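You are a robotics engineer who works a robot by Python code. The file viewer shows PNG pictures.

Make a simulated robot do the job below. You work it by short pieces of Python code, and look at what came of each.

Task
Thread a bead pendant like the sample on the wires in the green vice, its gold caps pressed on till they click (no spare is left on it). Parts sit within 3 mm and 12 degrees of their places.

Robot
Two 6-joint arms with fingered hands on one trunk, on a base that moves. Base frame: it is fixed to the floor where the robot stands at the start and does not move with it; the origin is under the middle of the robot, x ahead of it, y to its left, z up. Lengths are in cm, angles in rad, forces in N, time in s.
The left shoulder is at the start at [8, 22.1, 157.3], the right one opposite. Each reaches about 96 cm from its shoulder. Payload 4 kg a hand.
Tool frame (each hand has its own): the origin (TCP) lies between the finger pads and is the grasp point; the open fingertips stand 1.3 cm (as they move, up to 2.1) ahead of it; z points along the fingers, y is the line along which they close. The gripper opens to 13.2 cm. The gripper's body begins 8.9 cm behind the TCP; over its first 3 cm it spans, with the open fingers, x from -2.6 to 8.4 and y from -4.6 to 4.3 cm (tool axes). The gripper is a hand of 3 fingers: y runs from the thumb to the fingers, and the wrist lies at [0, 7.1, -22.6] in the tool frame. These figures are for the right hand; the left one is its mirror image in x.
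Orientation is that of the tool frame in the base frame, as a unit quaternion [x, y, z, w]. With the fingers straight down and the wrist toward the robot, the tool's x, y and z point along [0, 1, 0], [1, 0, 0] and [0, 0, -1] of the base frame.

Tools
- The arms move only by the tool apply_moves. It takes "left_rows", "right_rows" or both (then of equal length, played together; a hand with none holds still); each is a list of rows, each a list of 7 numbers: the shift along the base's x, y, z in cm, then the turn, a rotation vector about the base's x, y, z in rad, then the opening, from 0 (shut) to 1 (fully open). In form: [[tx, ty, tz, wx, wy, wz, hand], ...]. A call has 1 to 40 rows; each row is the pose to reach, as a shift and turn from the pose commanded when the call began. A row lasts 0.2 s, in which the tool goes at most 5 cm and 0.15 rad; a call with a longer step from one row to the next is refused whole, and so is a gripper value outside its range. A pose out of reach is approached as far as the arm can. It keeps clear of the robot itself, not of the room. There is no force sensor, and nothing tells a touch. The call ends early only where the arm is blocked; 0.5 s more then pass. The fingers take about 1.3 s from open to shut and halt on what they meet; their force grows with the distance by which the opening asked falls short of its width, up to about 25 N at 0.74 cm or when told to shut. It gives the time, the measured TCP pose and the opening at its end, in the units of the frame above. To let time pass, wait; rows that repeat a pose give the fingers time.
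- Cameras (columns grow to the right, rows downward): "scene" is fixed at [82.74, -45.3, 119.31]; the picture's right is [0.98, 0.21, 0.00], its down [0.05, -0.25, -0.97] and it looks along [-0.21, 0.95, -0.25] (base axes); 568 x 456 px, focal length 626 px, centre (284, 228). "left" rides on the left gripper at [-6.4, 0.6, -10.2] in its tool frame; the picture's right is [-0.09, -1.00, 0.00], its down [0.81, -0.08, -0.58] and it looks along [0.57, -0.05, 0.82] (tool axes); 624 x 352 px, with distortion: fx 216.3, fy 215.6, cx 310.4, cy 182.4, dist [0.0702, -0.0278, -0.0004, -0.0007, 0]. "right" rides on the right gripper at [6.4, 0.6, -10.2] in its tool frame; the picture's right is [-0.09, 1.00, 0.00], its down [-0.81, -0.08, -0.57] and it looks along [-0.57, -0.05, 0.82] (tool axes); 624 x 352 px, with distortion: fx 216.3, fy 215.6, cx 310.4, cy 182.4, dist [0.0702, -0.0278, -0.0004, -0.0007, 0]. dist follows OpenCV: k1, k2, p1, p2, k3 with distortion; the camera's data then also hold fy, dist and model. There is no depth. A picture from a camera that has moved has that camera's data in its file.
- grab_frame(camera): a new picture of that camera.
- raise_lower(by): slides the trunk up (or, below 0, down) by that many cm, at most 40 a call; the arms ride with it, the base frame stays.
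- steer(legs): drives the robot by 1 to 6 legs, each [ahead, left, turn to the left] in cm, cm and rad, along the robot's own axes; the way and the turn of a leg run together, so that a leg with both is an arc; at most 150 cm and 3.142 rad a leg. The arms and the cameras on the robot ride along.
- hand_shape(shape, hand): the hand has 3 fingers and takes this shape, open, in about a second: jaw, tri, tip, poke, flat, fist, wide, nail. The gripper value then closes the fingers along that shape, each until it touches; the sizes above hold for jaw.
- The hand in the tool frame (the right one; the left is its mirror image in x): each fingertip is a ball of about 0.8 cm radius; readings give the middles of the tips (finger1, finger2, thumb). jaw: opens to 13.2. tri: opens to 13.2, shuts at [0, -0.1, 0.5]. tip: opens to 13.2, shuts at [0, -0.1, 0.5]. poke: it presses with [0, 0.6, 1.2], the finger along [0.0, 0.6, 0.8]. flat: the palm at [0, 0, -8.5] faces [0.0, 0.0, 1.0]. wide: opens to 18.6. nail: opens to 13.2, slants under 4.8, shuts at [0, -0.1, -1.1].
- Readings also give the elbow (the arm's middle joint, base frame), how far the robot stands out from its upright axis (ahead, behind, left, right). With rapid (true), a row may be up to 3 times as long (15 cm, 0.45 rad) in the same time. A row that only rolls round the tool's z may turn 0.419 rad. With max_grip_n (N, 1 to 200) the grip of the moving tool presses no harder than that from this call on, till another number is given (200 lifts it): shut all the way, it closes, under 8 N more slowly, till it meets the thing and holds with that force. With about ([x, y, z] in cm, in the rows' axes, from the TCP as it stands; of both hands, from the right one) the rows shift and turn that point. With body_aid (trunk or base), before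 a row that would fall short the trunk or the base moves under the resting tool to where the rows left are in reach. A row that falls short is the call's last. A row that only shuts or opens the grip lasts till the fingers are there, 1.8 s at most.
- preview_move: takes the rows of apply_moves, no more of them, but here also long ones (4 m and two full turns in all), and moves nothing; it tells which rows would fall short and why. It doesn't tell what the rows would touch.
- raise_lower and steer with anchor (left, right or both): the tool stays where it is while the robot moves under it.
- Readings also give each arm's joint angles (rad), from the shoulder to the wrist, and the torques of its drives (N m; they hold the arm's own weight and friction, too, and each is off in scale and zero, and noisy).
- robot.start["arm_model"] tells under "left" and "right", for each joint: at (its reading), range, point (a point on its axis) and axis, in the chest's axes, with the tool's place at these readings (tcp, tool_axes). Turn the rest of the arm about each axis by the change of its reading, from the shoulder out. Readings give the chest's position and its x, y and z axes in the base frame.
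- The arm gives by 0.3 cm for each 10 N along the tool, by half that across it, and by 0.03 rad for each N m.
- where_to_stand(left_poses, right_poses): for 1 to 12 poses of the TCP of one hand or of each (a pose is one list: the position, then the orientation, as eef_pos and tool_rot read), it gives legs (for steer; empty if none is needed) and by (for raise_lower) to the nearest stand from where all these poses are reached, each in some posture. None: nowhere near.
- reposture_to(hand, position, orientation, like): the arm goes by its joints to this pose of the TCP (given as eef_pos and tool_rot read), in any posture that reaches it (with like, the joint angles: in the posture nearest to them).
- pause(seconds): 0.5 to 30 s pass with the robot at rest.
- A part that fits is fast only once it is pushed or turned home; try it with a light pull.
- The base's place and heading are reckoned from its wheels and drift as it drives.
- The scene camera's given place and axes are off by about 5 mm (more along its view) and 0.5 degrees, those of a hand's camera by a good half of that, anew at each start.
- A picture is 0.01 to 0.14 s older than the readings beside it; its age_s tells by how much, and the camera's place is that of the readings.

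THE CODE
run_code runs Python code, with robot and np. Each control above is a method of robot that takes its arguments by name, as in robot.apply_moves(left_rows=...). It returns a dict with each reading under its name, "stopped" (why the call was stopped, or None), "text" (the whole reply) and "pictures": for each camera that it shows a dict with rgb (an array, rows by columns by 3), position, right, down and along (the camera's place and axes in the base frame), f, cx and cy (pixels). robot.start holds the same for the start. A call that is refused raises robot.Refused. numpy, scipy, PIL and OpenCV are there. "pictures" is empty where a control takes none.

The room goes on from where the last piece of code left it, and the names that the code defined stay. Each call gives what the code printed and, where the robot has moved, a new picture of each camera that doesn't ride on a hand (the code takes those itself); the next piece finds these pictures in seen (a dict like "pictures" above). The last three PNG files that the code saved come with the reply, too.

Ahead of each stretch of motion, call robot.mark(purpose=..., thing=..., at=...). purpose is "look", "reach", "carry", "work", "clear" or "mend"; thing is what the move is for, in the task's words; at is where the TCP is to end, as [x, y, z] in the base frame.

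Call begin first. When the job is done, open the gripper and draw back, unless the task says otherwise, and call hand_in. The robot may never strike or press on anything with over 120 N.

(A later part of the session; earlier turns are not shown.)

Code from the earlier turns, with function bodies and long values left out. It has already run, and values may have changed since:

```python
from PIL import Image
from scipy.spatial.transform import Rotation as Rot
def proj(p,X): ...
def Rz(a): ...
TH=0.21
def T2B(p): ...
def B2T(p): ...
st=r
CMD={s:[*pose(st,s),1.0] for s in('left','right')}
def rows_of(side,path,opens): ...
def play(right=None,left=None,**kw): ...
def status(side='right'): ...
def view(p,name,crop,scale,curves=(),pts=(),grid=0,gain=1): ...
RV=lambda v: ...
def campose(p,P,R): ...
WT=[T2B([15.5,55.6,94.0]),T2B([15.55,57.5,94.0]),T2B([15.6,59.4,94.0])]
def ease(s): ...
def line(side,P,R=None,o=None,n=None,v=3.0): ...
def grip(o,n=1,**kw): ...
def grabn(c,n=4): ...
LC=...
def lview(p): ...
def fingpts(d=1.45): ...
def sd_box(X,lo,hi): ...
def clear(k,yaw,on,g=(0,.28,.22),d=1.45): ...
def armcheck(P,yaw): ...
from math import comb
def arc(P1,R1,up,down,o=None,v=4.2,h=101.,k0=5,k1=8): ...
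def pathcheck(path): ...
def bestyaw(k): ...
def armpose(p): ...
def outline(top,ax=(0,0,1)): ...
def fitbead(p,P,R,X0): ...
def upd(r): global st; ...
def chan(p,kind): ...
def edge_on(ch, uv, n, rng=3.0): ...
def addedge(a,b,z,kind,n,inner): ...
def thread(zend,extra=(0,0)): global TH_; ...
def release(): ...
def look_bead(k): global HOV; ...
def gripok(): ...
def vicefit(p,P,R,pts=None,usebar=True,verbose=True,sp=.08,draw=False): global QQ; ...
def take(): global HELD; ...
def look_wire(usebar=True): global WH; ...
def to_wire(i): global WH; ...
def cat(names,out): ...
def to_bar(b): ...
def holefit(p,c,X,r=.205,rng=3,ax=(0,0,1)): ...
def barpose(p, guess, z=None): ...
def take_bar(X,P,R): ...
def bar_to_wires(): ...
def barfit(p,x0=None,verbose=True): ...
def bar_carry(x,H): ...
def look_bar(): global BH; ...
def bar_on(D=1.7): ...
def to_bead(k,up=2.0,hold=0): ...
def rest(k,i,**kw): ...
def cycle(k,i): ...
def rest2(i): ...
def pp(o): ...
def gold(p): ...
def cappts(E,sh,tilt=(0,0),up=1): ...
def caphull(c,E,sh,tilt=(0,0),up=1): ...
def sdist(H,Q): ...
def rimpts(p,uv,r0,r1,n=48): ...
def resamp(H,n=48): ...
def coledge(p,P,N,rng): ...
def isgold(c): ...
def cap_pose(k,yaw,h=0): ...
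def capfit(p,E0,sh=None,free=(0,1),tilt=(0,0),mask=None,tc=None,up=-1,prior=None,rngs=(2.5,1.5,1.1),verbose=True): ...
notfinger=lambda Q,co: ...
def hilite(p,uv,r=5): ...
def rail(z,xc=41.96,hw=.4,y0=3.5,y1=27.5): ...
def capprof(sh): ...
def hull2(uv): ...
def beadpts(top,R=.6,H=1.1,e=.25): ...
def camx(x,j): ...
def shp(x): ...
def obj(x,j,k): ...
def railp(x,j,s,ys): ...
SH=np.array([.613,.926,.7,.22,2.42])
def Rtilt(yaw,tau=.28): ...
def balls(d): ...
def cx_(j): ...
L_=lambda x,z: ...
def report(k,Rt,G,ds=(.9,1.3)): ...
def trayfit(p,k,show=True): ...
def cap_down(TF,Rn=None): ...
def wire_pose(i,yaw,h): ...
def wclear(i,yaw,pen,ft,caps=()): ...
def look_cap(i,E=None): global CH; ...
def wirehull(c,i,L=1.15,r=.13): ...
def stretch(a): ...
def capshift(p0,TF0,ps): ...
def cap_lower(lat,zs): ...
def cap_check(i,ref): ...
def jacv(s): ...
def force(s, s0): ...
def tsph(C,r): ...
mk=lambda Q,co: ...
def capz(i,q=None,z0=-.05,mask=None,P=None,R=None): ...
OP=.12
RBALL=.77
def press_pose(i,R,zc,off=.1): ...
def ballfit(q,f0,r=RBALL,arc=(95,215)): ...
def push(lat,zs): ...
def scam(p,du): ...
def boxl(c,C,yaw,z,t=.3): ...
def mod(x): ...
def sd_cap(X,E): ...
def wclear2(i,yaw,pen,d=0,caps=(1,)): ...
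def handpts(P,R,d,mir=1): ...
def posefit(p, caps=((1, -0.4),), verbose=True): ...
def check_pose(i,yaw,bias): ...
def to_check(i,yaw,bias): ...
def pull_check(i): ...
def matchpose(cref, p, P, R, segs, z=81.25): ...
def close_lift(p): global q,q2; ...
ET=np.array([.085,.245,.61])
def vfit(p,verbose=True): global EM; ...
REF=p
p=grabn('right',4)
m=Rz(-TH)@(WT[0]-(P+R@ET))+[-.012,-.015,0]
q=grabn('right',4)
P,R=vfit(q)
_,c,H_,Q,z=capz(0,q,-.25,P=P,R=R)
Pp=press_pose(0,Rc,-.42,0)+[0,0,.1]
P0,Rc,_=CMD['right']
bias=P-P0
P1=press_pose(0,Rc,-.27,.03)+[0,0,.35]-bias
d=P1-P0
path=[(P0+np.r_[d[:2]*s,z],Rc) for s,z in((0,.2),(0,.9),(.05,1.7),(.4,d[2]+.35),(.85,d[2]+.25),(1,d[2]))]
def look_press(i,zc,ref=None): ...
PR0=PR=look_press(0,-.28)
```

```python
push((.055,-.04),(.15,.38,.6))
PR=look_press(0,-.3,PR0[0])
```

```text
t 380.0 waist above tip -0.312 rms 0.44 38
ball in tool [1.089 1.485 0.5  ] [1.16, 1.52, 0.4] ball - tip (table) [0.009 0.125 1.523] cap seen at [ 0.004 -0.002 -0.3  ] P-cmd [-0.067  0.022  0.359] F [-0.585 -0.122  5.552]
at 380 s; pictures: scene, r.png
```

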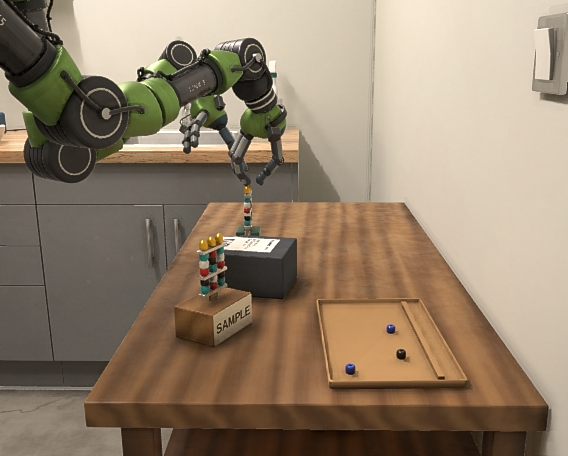

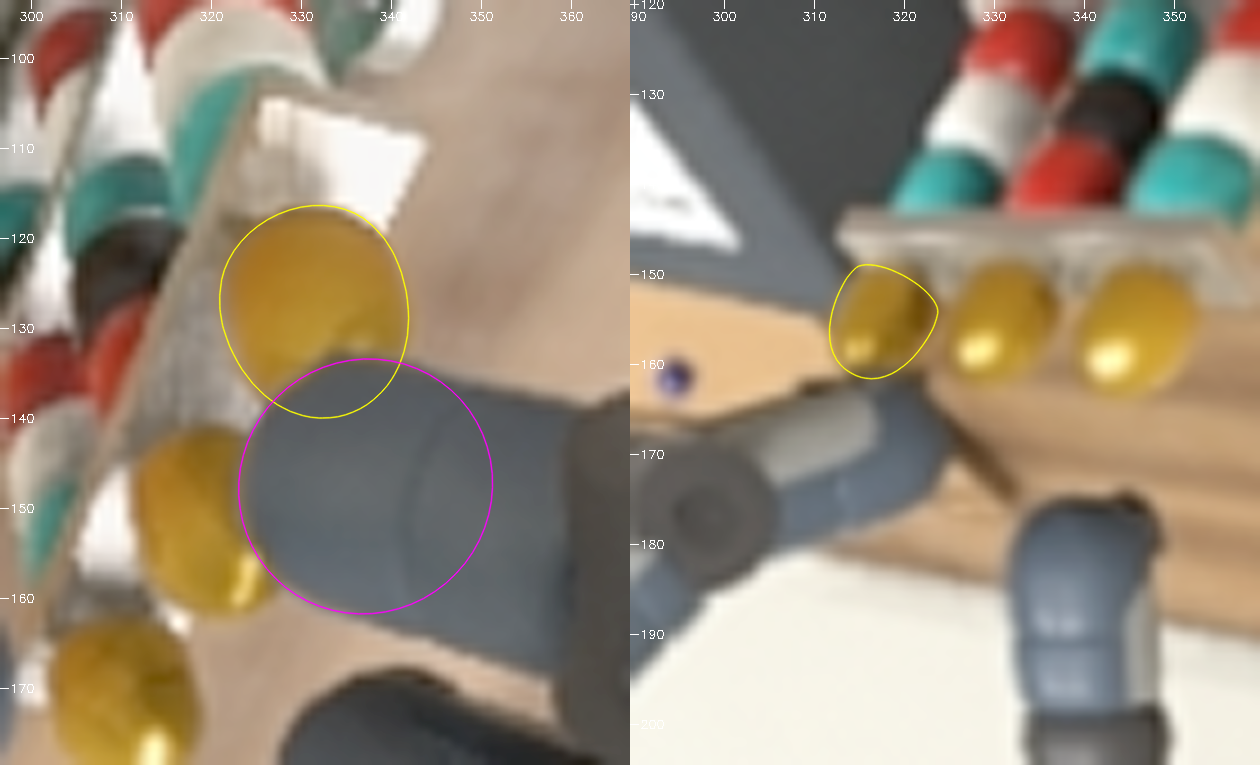

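```python
push((-.01,-.06),(.2,.42,.6))
PR=look_press(0,-.4,PR0[0])
```

```text
t 380.9 waist above tip -0.554 rms 0.81 32
ball in tool [1.094 1.392 0.5  ] [1.21, 1.42, 0.56] ball - tip (table) [0.256 0.089 1.102] cap seen at [ 0.015 -0.102 -0.4  ] P-cmd [0.101 0.049 0.55 ] F [ 0.426 -1.981 10.232]
at 381 s; pictures: scene, r.png
```

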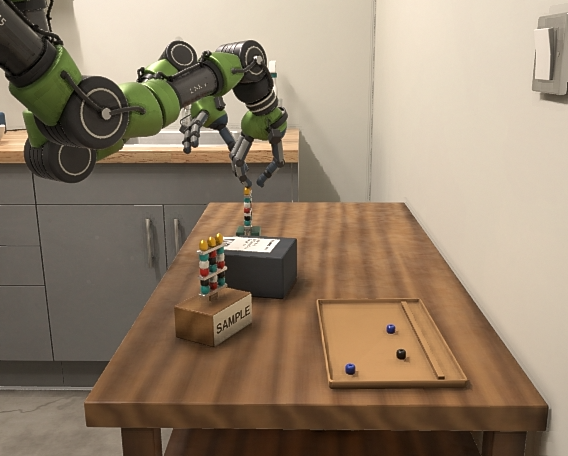

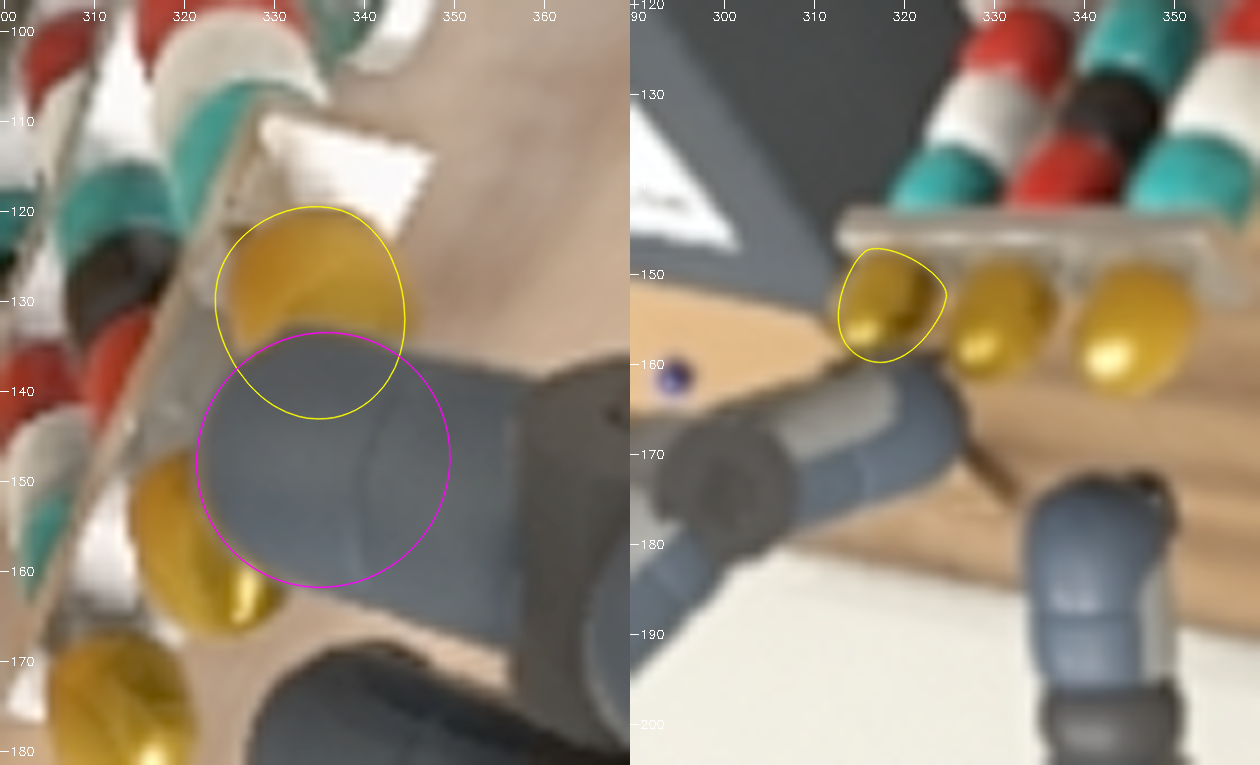

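```python
P0,Rc,o=CMD['right'];dl=Rz(TH)@[-.1,-.02,0]
play(right=([(P0+dl*s+[0,0,z],Rc) for s,z in((.3,.4),(.8,.85),(1,1.05))],[o]*3))
PR=look_press(0,-.42,PR0[0])
scE=grabn('scene',12);view(scE,'s.png',(233,170,263,210),20,grid=5,gain=1.3);
```

```text
t 382.0 waist above tip -0.412 rms 0.55 41
ball in tool [1.173 1.84  0.5  ] [1.25, 1.8, 0.69] ball - tip (table) [-0.411 -0.224  1.572] cap seen at [-0.035 -0.014 -0.42 ] P-cmd [-0.075 -0.03  -0.072] F [ 0.659  0.891 -1.142]
at 382 s; pictures: scene, r.png, s.png
```

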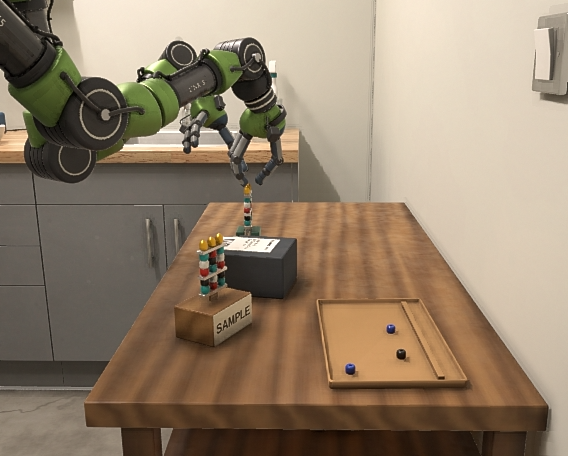

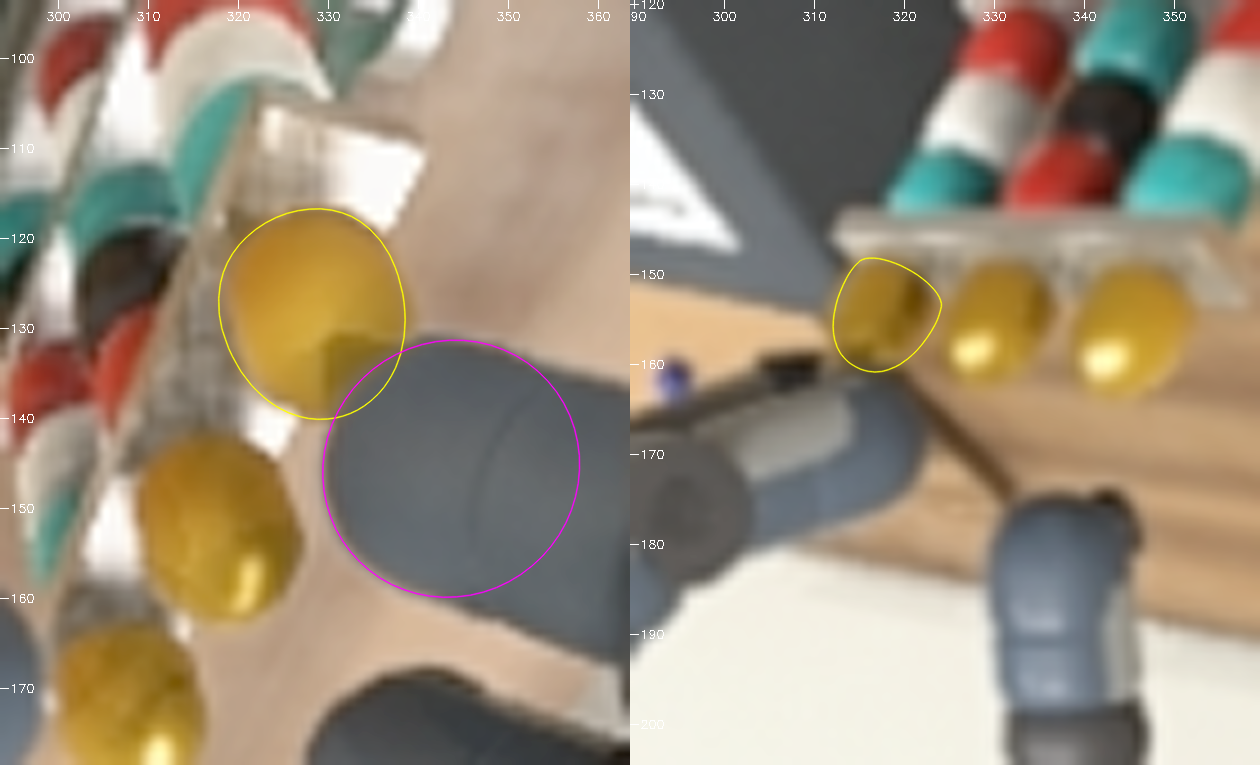

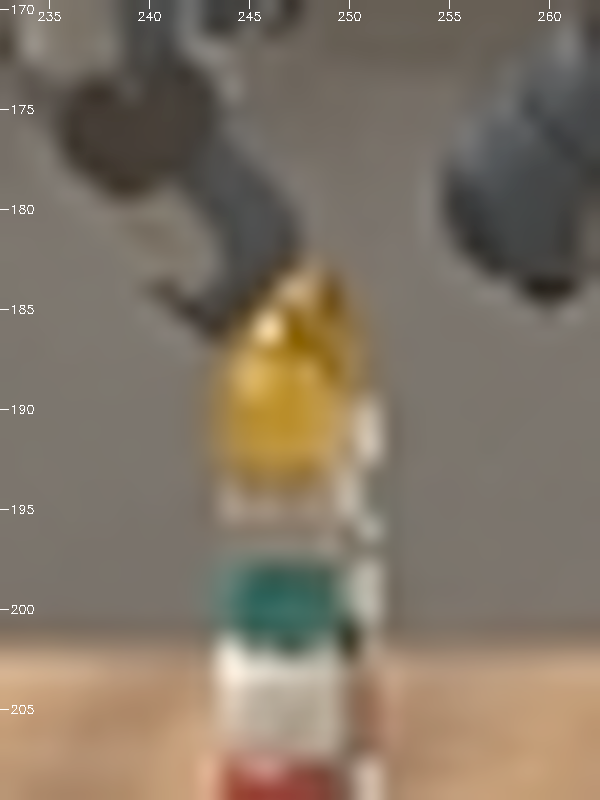

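```python
P0,Rc,o=CMD['right'];P1,R1=check_pose(0,3.63,np.array([-.03,-.01,-.02]));d=P1-P0;w=Rot.from_matrix(R1@Rc.T).as_rotvec();print(d,B2T(P0))
robot.mark(purpose='work',thing='gold cap',at=list(map(float,P1)))
seq=[(.05,.2),(.35,.35),(.7,.25),(.95,-.1),(1,d[2]+1.1),(1,d[2]+.45),(1,d[2]+.1),(1,d[2])]
play(right=([(P0+np.r_[d[:2]*s,z],RV(w*s)@Rc) for s,z in seq],[o]+[.09]*7))
q=grabn('right',4);P,R=vfit(q,False);_,c,H_,Q,z=capz(0,q,-.41,P=P,R=R);e=R.T@(WT[0]+[0,0,z]-P);print('cap in tool',e,'P-cmd',P-CMD['right'][0],st['right_fingertips'])
view(q,'r.png',(275,125,350,215),9,[H_],grid=10,gain=1.3);
```

```text
[-0.416 -1.447 -1.876] [16.454 56.843 96.18 ]
t 383.9 waist above tip -0.387 rms 0.66 47
cap in tool [0.027 0.376 0.685] P-cmd [0.016 0.023 0.017] [[1.19, 1.44, 0.47], [-1.13, 1.37, 0.61], [-0.04, -1.49, 0.44]]
at 384 s; pictures: scene, r.png
```

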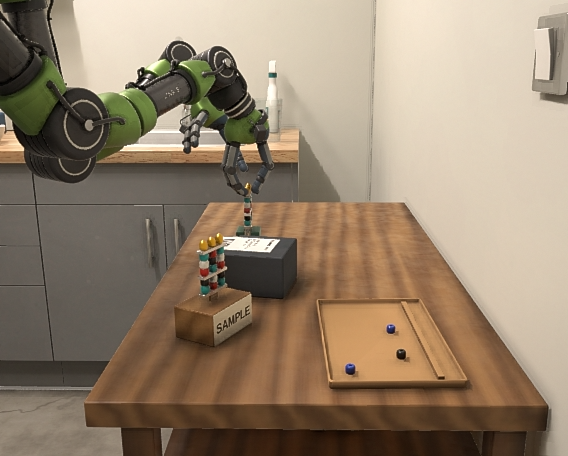

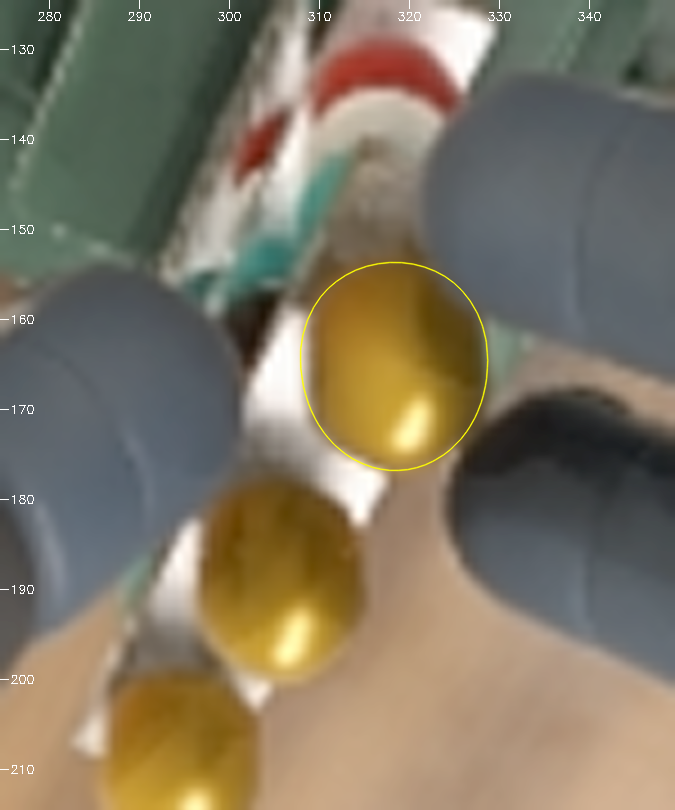

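```python
P0,Rc,o=CMD['right']
play(right=([(P0+[0,0,-.08],Rc)]*2,[o,0]),max_grip_n=2.0);g0=grabn('right',3);l0=grabn('left',3);P0=CMD['right'][0]
play(right=([(P0+[0,0,z],Rc) for z in(.18,.36)],[0]*2));g1=grabn('right',3);l1=grabn('left',3);ims=[]
for g in(g0,g1):
    P,R=vfit(g,False);_,c,H_,Q,z=capz(0,g,-.4,P=P,R=R,mask=lambda Q,co:co[:,0]>co[:,2]*1.0);print('TCP z %.2f'%P[2],'waist in tool',R.T@(WT[0]-[0,0,.4]-P),force(g['st'],g0['st'])[0],g['st']['right_fingertips'],hilite(g,(320,171),5),hilite(g,(307,194),5))
    ims.append(view(g,None,(280,135,345,210),7,[caphull(c,WT[0]-[0,0,.4],SH)],grid=10,gain=1.3))
Image.fromarray(np.vstack([np.hstack(ims),np.hstack([view(l,None,(295,125,360,185),7,grid=10) for l in(l0,l1)])])).save('r.png')
```

```text
t 385.1 waist above tip -0.327 rms 0.48 21
TCP z 94.20 waist in tool [0.016 0.387 0.576] [0. 0. 0.] [[1.2, 0.83, 0.67], [-1.23, 0.93, 0.6], [-0.01, -0.9, 0.52]] [320.729 173.385] [307.313 197.262]
t 386.0 waist above tip -0.320 rms 0.81 24
TCP z 94.38 waist in tool [0.02  0.372 0.753] [ 0.499  1.222 -4.175] [[1.2, 0.83, 0.67], [-1.12, 0.9, 0.69], [-0.01, -0.9, 0.52]] [320.353 172.076] [307.088 195.844]
at 387 s; pictures: scene, r.png
```

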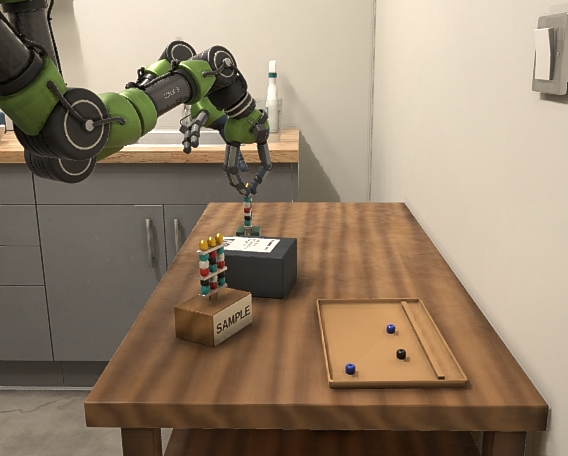

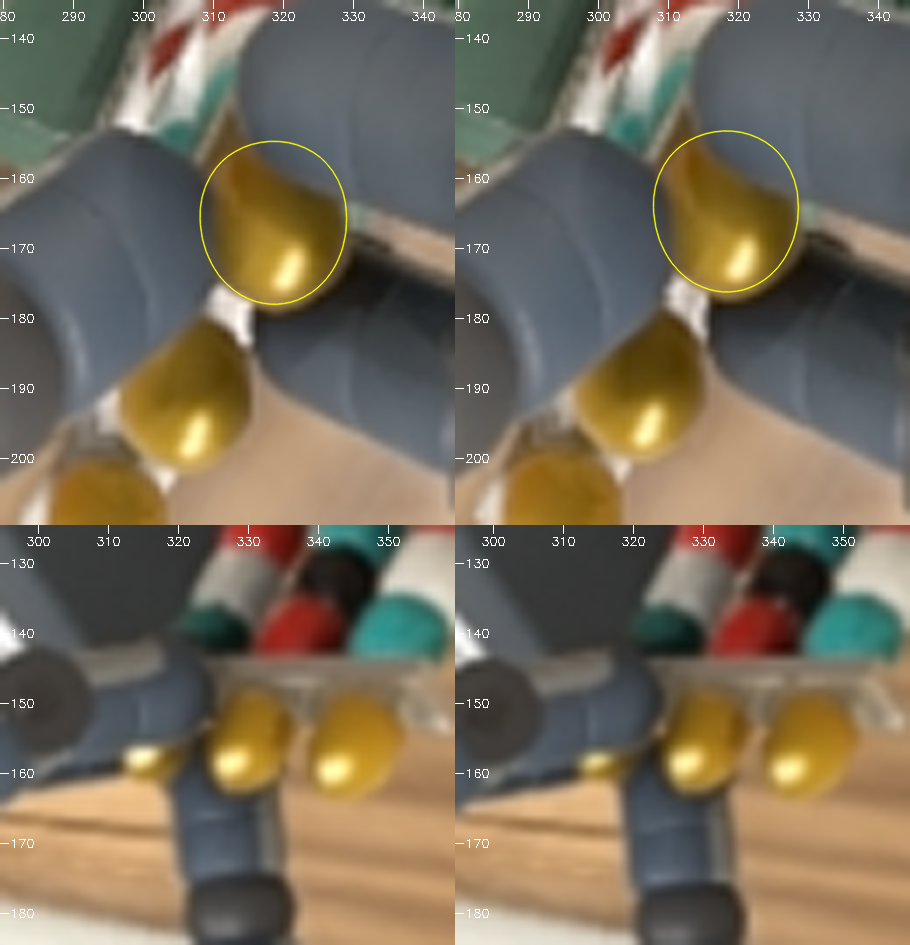

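```python
P0,Rc,_=CMD['right'];P1=T2B([23,46,108])
robot.mark(purpose='clear',thing='gold cap',at=list(map(float,P1)))
grip(.1)
A=P0+[0,0,3.2];C_=np.array([A,A+[0,0,5],P1-[0,0,1],P1]);t=np.linspace(0,1,200)
cur=np.vstack([P0,sum(comb(3,i)*((1-t)**(3-i)*t**i)[:,None]*C_[i] for i in range(4))]);s_=np.r_[0,np.cumsum(np.linalg.norm(np.diff(cur,axis=0),axis=1)+1e-9)];n=11
us=[ease((i+1)/n) for i in range(n)];path=[(np.array([np.interp(u*s_[-1],s_,cur[:,j]) for j in range(3)]),Rc) for u in us];op=[.1+.9*np.clip((u-.35)/.65,0,1) for u in us]
print(pathcheck(path));play(right=(path,op),max_grip_n=200);status()
l=grabn('left',8);scF=grabn('scene',12);rF=grabn('right',4)
a=view(lview(l),None,(300,85,395,180),9,[caphull(LC,w_-[0,0,.41],SH) for w_ in WT]);a=a[::-1,::-1]
b=view(scF,None,(232,178,264,232),15);c_=view(scF,None,(190,228,234,300),11)
H=855;pad=lambda x:np.pad(x[:H],((0,H-x[:H].shape[0]),(0,0),(0,0)))
Image.fromarray(np.hstack([pad(a),pad(b),pad(c_)])).save('r.png')
view(rF,'s.png',(0,0,624,352),2);
for j in range(3): print(j,hilite(l,proj(LC,WT[j]+[0,0,.25]),4))
```

```text
joint margin 0.09, forearm-sample 24.7, box 10.2
right t 390.7 T [ 23.228  46.039 107.88 ] err [ 0.214  0.086 -0.12 ] rot [-0.003 -0.001 -0.003] gap 12.88 [[1.22, 7.0, 0.62], [-1.2, 7.02, 0.57], [-0.01, -7.38, 0.41]] q [-0.791, 0.661, 0.0, 1.59, -0.194, -1.574, -2.909] chest [11.23, 33.24, 139.41]
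0 [314.62  157.545]
1 [327.446 158.604]
2 [342.217 159.656]
at 391 s; pictures: scene, r.png, s.png
```

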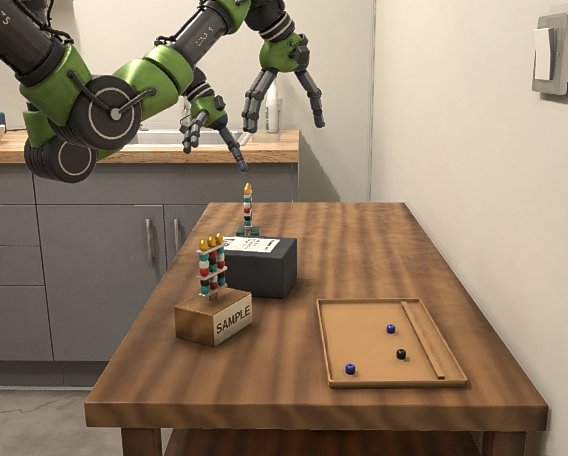

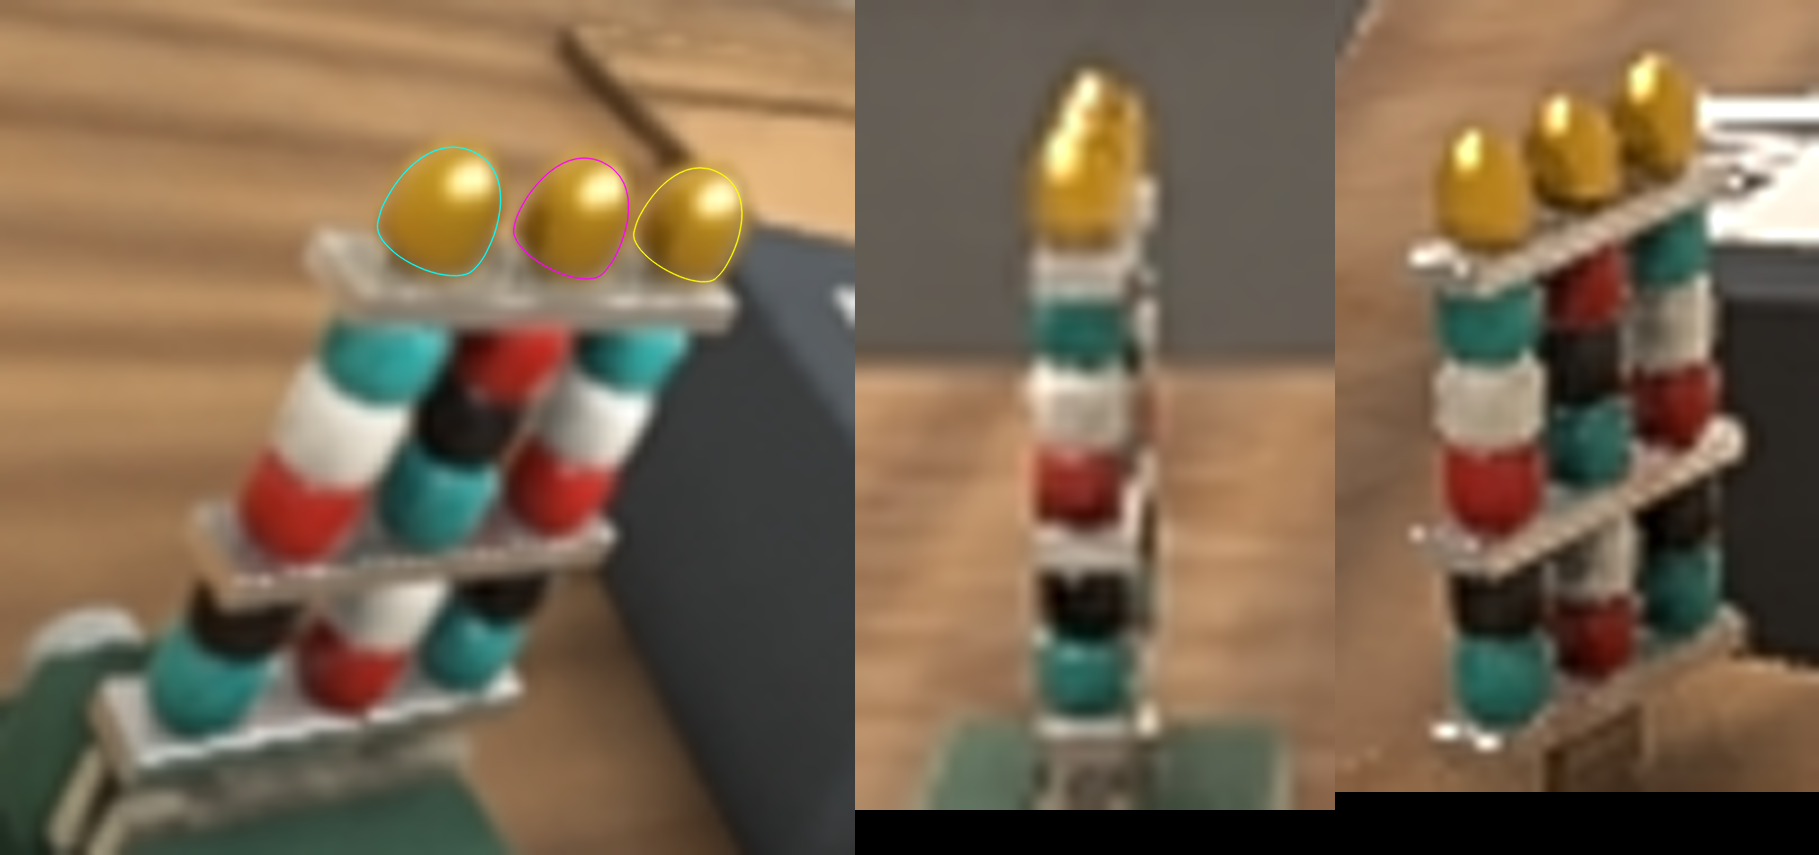

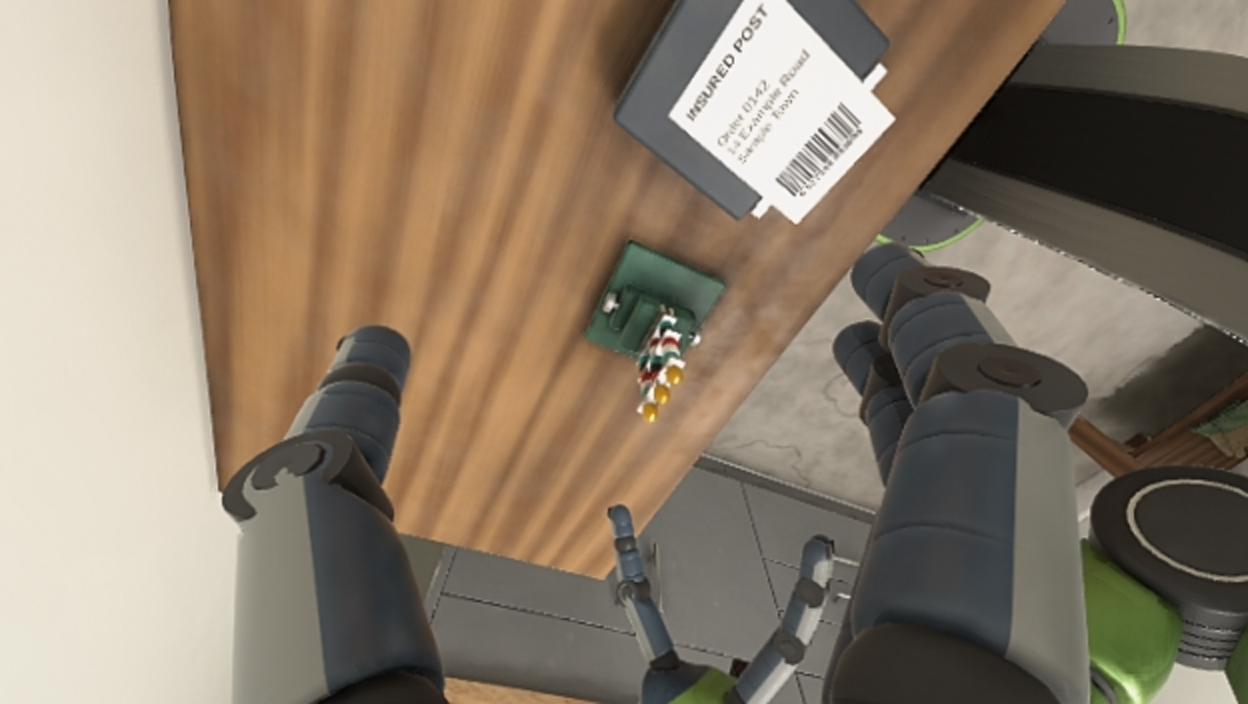

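```python
PLc,RLc,oL=CMD['left'];P1=PLc-8*RLc[:,2]+[0,0,3];path,op=line('left',P1,o=1.0,n=6)
pv=robot.preview_move(left_rows=rows_of('left',path,op));print(pv['text'][:400])
```

```text
left hand would fall short: row 5, 6 (row 5: joint 5 at its end (1 is at the shoulder); short by 0.8 cm and 0.0 rad; the last pose is in reach with the trunk moved by 5.0 cm; with body_aid the robot looks for a place from which the rows are in reach)
left fingertips at the last pose, as now bent (base frame): [[34.0, 77.9, 109.9], [35.9, 77.3, 111.3], [42.6, 88.9, 104.7]]
at 391 s; pictures: scene
```

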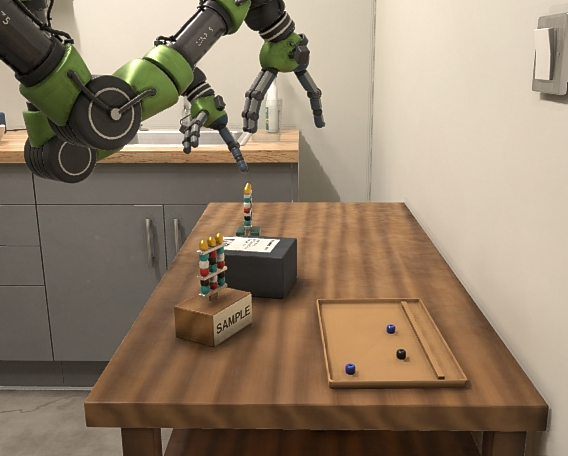

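```python
for dv in([-3,7,5],[-2,8,4],[-3,6,3],[0,8,3]):
    P1=PLc+dv;path,op=line('left',P1,o=1.0,n=5);t_=robot.preview_move(left_rows=rows_of('left',path,op))['text'];print(dv,t_[:120])
    if 'fall short' not in t_:
        robot.mark(purpose='clear',thing='bead pendant',at=list(map(float,P1)));play(left=(path,op));status('left');break
view(grabn('left',3),'r.png',(0,0,624,352),2);
```

```text
[-3, 7, 5] every row is in reach
left fingertips at the last pose, as now bent (base frame): [[33.8, 80.0, 106.2], [35.6, 79.4, 107
left t 392.3 T [  7.752  71.628 104.26 ] err [ 0.04 -0.01 -0.08] rot [-0.006 -0.003 -0.001] gap 13.18 [[-1.19, 7.38, 0.56], [1.19, 7.4, 0.43], [-0.04, -7.53, 0.46]] q [1.044, 0.215, 0.0, 2.082, 0.651, -1.962, -2.688] chest [11.23, 33.28, 139.41]
at 392 s; pictures: scene, r.png
```

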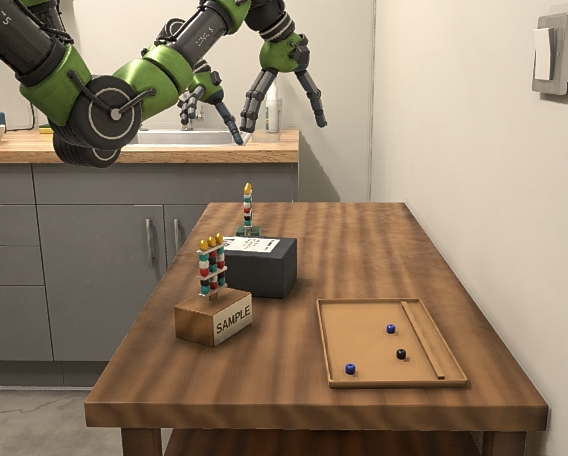

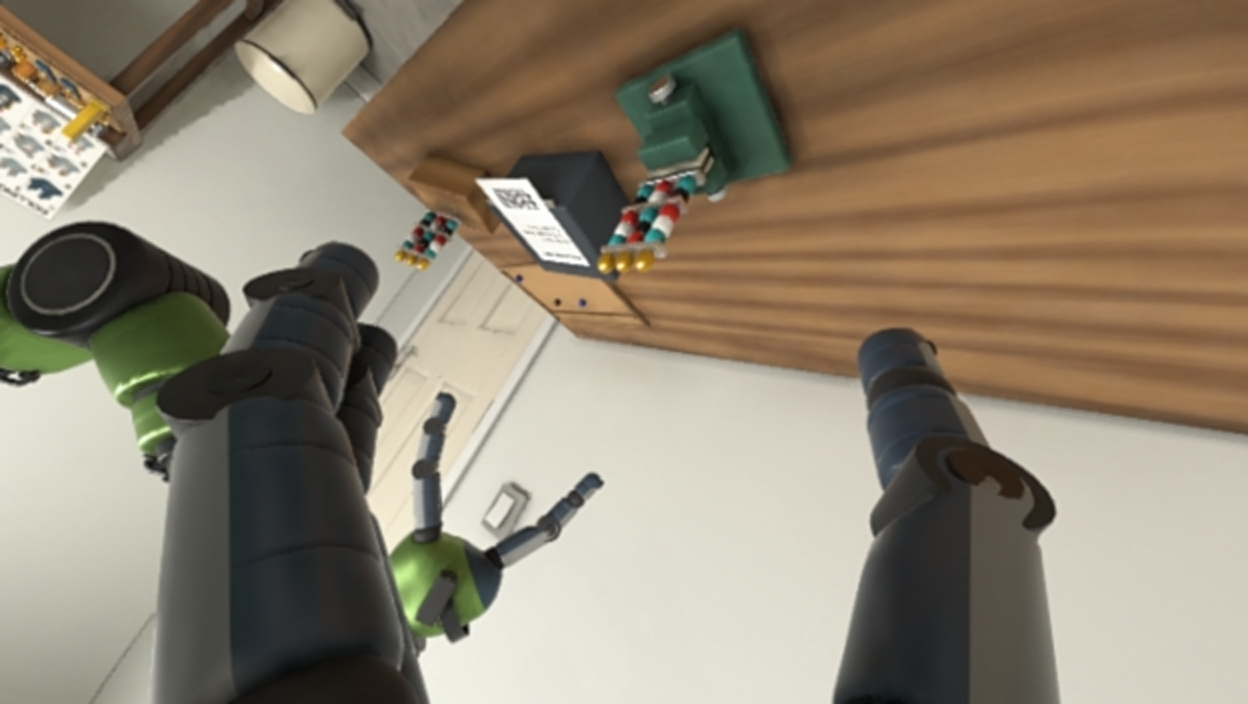

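Request:
hand_in()

```text
Handed in.
```

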